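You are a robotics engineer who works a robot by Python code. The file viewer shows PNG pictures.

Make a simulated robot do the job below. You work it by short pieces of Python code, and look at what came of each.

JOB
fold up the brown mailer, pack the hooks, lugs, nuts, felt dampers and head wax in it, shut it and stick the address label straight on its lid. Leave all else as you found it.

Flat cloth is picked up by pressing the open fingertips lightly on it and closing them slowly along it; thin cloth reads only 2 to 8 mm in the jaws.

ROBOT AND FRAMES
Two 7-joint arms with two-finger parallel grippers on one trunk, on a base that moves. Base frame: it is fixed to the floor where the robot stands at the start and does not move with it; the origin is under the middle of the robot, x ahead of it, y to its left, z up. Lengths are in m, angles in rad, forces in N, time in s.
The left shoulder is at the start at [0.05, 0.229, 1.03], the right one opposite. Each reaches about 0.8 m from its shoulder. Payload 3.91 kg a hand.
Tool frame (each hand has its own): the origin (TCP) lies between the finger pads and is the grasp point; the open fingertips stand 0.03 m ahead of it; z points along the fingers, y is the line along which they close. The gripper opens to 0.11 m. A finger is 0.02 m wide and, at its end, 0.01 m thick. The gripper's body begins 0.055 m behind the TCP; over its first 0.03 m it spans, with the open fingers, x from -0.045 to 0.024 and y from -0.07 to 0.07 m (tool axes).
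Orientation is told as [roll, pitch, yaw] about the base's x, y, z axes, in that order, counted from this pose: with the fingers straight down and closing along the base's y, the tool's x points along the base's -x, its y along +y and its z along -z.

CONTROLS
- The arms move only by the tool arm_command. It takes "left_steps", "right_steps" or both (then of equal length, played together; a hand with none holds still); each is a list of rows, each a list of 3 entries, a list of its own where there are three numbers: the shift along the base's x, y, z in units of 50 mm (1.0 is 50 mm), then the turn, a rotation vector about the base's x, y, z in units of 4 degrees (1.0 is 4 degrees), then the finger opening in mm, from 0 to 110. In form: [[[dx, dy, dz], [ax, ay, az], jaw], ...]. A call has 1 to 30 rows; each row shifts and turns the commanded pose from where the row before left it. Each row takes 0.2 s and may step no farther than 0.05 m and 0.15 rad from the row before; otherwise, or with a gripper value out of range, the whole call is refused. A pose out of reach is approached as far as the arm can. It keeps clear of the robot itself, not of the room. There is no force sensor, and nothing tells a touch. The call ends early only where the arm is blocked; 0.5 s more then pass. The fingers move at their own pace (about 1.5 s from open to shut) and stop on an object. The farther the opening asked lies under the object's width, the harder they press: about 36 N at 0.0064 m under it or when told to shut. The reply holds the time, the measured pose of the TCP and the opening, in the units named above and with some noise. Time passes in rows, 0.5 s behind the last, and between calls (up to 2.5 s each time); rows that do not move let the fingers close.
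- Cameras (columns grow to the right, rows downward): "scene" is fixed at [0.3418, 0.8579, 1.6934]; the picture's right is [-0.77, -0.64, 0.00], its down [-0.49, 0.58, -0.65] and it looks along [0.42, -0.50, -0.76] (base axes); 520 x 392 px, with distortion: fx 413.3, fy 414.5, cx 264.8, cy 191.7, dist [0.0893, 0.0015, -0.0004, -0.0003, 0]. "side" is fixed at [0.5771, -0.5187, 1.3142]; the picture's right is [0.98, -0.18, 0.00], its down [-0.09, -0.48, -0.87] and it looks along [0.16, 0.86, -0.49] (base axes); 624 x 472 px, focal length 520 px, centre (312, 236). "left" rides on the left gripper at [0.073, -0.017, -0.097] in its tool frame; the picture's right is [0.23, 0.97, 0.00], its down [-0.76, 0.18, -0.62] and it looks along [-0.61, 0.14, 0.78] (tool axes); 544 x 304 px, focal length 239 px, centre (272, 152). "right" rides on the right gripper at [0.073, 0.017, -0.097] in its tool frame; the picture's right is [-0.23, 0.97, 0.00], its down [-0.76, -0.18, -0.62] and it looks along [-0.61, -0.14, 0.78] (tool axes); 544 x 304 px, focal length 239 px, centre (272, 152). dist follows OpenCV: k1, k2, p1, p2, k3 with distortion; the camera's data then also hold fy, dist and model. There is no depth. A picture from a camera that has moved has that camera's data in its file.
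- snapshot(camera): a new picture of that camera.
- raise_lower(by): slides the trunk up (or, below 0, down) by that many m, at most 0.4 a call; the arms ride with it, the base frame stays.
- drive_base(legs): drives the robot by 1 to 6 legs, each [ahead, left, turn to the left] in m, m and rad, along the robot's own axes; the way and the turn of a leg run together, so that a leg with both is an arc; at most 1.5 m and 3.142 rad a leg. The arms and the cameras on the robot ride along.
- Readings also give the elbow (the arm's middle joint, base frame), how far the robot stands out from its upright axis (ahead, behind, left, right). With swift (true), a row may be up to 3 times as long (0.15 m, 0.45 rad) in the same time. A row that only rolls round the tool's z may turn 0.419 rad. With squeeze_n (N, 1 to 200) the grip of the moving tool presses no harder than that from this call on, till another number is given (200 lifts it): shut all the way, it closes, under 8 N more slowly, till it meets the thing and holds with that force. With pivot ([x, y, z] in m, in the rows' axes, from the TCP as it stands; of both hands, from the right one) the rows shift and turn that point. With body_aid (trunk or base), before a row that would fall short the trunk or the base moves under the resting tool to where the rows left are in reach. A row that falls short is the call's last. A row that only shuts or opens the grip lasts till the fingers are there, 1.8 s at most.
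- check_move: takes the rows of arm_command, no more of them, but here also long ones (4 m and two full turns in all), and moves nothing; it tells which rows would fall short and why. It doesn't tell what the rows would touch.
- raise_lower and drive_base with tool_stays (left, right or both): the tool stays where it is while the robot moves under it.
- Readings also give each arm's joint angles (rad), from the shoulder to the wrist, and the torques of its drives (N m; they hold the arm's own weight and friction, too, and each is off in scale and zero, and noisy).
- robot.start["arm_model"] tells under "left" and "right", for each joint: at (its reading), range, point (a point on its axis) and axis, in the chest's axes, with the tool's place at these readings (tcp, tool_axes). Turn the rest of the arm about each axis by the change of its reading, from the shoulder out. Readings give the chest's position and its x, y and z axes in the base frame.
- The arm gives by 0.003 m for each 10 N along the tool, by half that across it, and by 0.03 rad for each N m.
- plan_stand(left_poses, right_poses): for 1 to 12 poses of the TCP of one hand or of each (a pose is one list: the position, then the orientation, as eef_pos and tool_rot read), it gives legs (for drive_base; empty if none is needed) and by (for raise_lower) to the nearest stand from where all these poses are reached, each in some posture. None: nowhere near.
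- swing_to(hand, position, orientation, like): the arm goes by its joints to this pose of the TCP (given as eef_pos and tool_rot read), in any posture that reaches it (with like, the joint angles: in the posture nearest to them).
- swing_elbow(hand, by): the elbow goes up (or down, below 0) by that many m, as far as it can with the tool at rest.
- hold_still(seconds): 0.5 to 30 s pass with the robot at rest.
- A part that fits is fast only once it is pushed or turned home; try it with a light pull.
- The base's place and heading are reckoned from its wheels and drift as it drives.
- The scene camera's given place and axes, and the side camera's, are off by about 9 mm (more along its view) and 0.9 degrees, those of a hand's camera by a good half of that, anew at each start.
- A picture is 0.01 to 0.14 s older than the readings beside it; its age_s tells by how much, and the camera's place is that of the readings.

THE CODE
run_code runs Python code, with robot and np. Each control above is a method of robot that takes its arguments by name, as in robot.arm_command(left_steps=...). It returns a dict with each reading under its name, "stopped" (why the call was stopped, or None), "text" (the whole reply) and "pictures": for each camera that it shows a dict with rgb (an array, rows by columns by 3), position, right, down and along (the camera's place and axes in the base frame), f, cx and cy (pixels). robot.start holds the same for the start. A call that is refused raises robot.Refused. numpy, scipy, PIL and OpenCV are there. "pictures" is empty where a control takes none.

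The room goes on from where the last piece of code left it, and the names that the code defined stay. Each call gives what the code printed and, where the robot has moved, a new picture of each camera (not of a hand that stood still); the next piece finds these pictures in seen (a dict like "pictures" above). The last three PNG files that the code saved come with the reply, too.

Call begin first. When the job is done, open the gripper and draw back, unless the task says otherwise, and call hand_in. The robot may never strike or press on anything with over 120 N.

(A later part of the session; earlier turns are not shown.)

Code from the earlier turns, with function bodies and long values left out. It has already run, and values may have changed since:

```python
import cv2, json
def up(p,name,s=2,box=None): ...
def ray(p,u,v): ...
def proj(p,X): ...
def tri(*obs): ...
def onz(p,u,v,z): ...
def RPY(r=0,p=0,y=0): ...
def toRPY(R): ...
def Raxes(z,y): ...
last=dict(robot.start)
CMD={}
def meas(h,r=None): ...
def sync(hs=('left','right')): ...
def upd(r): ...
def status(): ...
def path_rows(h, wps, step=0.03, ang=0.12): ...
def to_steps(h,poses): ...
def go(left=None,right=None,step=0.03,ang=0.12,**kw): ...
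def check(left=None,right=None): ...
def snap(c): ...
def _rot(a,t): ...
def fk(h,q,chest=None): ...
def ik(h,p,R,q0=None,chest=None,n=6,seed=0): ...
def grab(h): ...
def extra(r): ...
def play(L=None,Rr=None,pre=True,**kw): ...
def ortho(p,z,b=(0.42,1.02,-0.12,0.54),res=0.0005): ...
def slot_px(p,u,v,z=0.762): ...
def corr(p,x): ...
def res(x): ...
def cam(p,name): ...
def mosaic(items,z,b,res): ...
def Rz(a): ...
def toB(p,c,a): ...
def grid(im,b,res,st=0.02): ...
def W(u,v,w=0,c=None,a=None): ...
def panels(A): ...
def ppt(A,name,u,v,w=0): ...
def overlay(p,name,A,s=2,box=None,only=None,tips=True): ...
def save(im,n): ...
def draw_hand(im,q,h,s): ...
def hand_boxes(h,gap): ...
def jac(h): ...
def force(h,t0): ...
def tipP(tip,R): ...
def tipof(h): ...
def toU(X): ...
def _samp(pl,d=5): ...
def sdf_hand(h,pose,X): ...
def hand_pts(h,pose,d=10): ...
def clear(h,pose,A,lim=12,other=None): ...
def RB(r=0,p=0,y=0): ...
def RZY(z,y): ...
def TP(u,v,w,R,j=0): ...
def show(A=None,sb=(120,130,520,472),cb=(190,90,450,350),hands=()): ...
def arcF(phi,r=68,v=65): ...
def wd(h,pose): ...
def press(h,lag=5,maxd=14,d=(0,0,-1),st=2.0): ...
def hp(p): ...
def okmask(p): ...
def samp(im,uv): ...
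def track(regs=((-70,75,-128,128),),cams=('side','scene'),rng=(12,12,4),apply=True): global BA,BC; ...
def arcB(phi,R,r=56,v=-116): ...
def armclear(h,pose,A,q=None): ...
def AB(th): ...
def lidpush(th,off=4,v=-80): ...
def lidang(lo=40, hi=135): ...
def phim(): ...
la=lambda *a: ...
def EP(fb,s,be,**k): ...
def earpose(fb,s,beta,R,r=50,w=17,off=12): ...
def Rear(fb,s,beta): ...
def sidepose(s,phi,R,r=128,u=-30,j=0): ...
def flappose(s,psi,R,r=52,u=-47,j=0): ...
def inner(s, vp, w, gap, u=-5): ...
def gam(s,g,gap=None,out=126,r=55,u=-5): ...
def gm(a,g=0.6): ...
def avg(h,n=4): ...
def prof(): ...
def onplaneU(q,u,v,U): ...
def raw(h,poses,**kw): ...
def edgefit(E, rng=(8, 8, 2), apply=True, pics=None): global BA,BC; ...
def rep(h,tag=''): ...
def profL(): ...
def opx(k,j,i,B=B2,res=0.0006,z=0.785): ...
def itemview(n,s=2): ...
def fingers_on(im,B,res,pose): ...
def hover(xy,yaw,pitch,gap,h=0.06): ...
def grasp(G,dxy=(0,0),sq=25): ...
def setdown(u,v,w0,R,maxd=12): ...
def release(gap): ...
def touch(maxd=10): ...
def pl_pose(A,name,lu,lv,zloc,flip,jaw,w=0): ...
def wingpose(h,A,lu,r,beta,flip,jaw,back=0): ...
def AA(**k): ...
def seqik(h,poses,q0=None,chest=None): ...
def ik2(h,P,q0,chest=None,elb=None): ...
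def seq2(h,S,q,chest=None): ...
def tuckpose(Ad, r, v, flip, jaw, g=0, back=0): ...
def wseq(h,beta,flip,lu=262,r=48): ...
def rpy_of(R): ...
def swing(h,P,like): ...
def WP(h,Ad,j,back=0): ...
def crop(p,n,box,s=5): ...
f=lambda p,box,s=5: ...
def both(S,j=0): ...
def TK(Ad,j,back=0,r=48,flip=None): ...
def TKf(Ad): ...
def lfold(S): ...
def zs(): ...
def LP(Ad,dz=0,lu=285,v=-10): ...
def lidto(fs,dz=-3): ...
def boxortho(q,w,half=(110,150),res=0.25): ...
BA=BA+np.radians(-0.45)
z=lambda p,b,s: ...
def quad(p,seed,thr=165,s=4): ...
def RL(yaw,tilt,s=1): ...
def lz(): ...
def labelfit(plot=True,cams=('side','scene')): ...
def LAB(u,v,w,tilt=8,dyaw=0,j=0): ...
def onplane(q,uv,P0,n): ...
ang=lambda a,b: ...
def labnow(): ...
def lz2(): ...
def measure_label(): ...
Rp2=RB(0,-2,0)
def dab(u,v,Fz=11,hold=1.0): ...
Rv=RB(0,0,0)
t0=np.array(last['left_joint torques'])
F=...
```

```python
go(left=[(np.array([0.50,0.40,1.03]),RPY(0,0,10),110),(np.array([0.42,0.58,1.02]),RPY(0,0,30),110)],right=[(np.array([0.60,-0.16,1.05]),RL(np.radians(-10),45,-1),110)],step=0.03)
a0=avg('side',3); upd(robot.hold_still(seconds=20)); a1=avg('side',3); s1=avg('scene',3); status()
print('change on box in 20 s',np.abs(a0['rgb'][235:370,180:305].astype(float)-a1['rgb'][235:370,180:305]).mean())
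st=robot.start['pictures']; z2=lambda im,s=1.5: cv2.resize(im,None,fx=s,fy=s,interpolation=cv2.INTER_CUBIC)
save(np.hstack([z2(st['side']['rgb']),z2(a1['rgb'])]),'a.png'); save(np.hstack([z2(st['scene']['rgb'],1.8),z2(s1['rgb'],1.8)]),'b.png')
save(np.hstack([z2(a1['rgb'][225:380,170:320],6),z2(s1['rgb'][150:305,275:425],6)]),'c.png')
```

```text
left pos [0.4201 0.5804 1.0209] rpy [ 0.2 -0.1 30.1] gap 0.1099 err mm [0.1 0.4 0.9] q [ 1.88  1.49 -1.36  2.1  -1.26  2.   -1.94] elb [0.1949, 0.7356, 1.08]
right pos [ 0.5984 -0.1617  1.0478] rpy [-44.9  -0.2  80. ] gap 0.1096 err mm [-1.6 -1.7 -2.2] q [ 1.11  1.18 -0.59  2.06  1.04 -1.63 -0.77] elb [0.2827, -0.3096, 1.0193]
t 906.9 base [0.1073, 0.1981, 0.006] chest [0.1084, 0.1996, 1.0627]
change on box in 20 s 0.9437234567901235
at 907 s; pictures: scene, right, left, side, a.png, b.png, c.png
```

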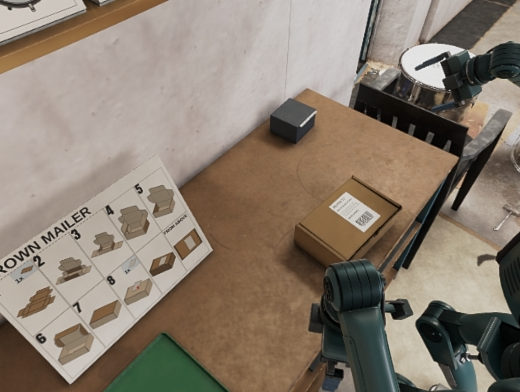

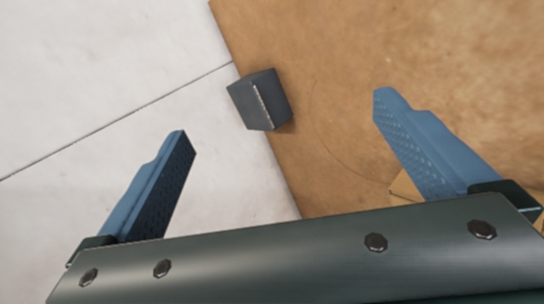

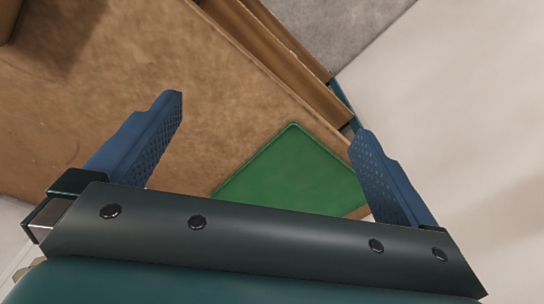

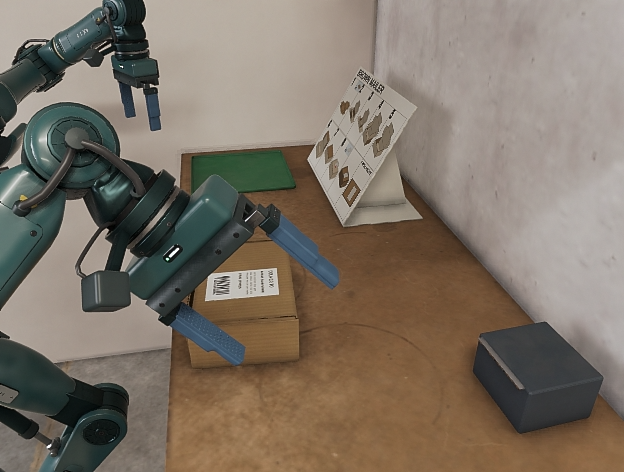

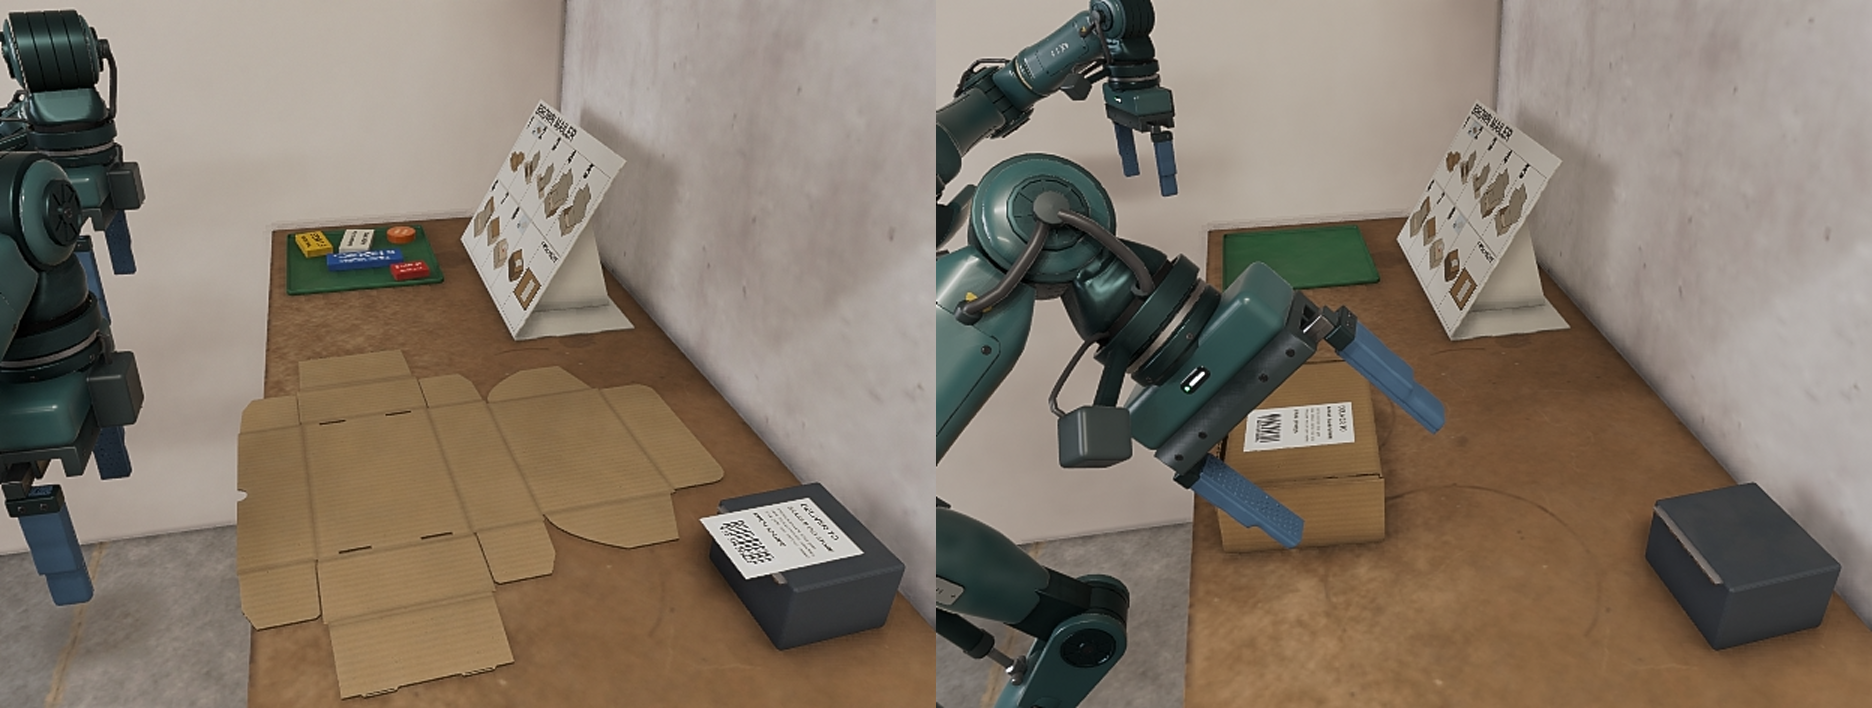

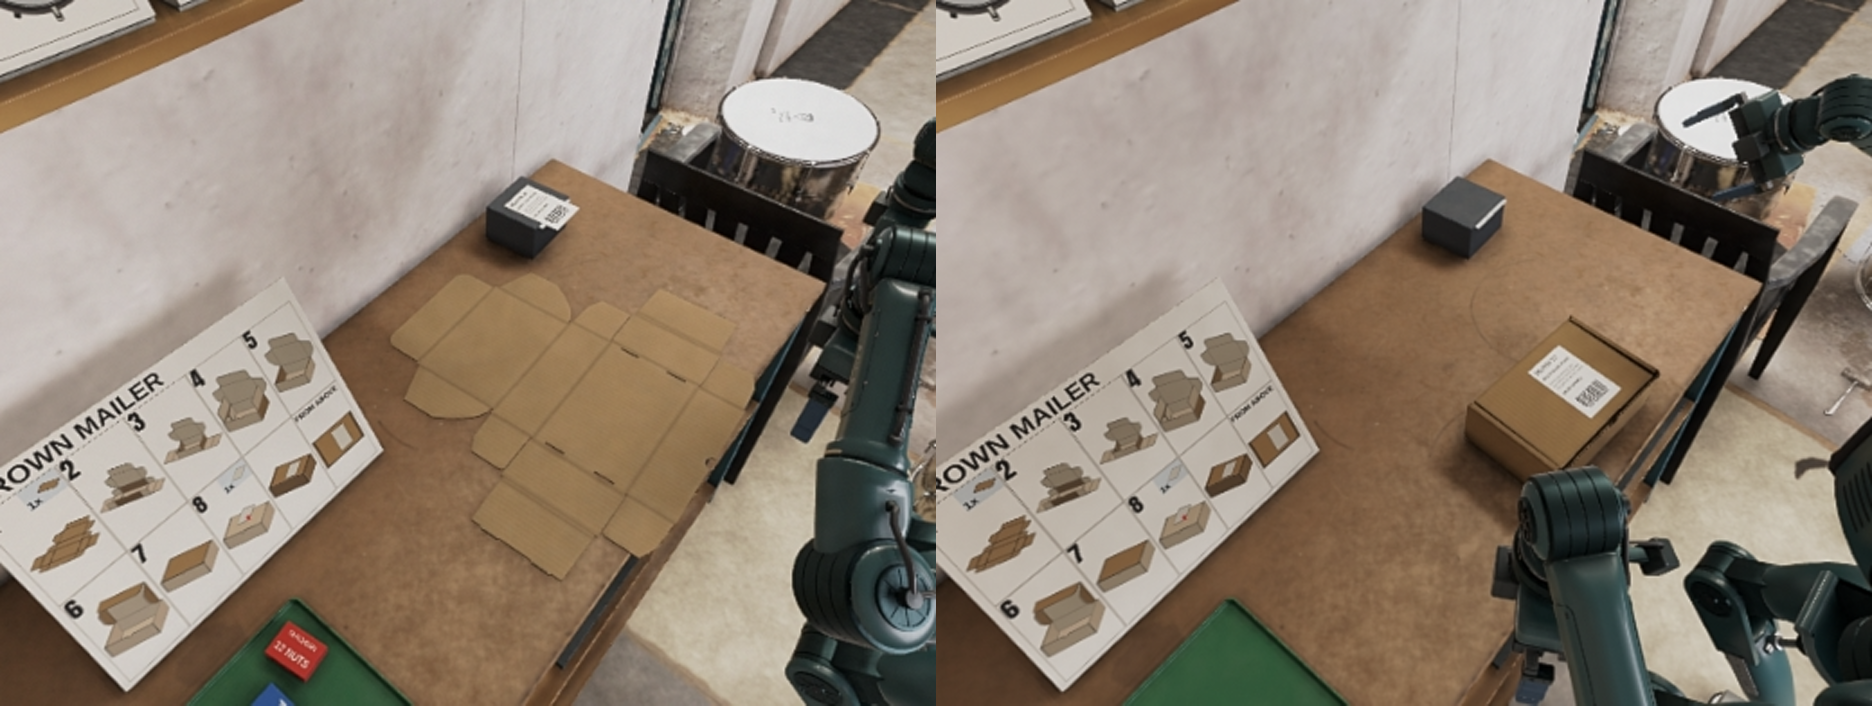

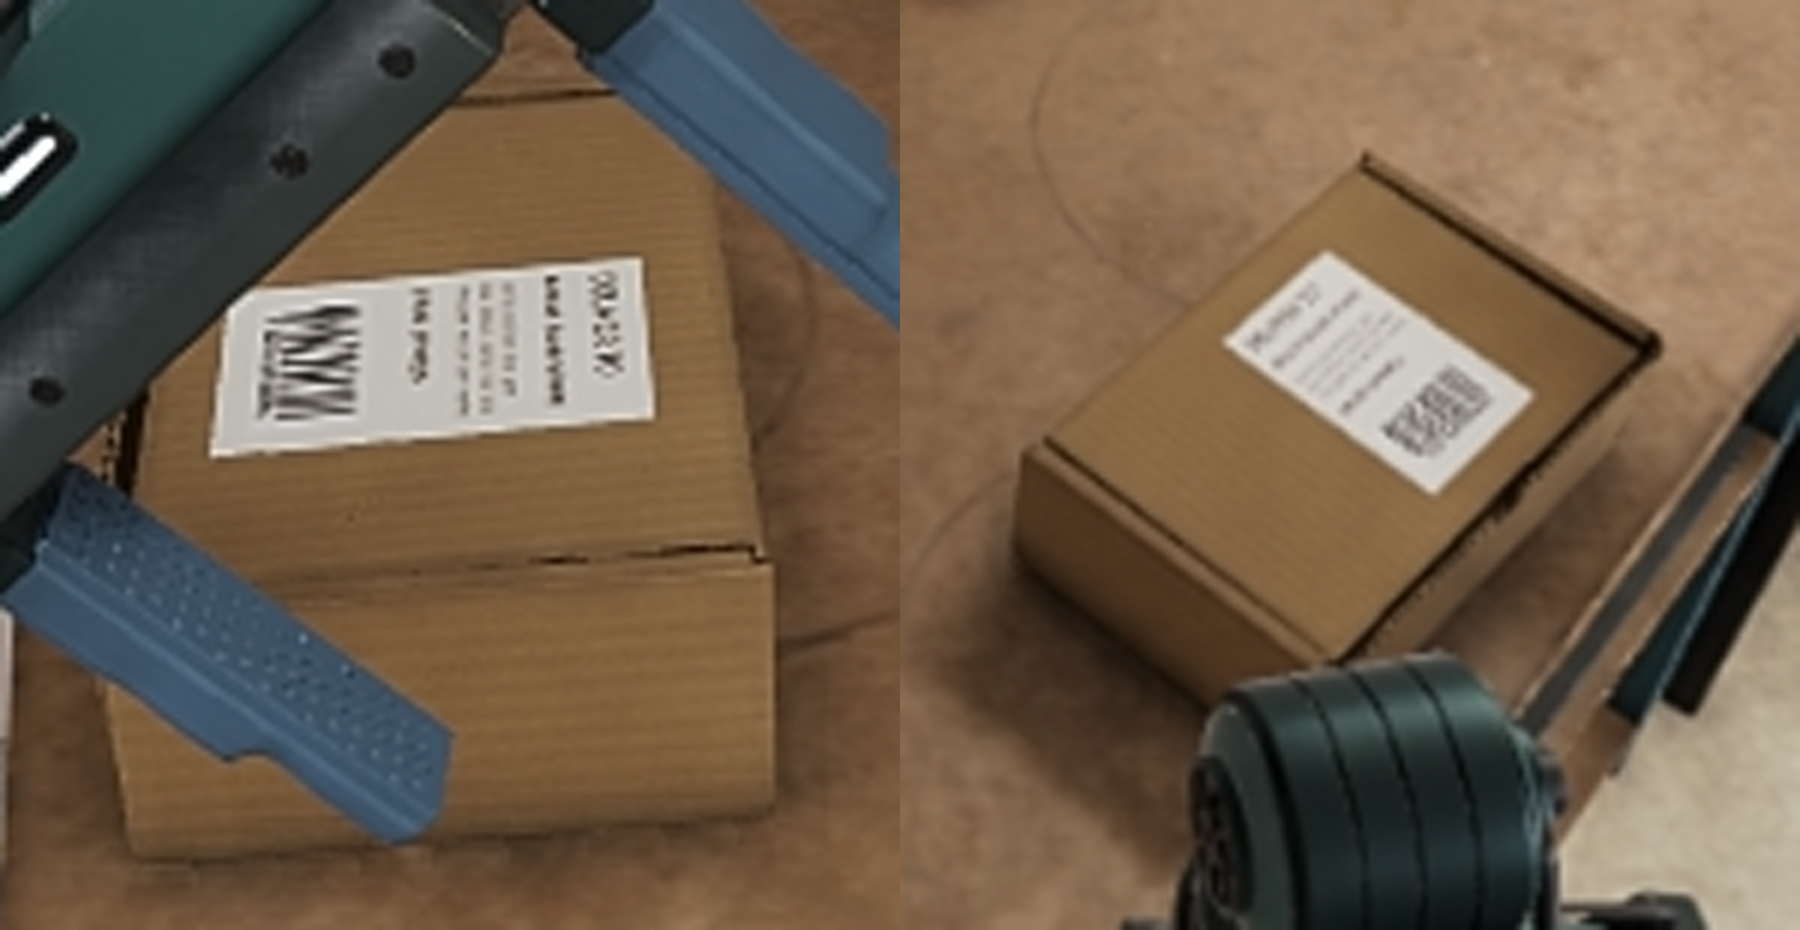

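Request:
hand_in()

```text
Handed in.
```

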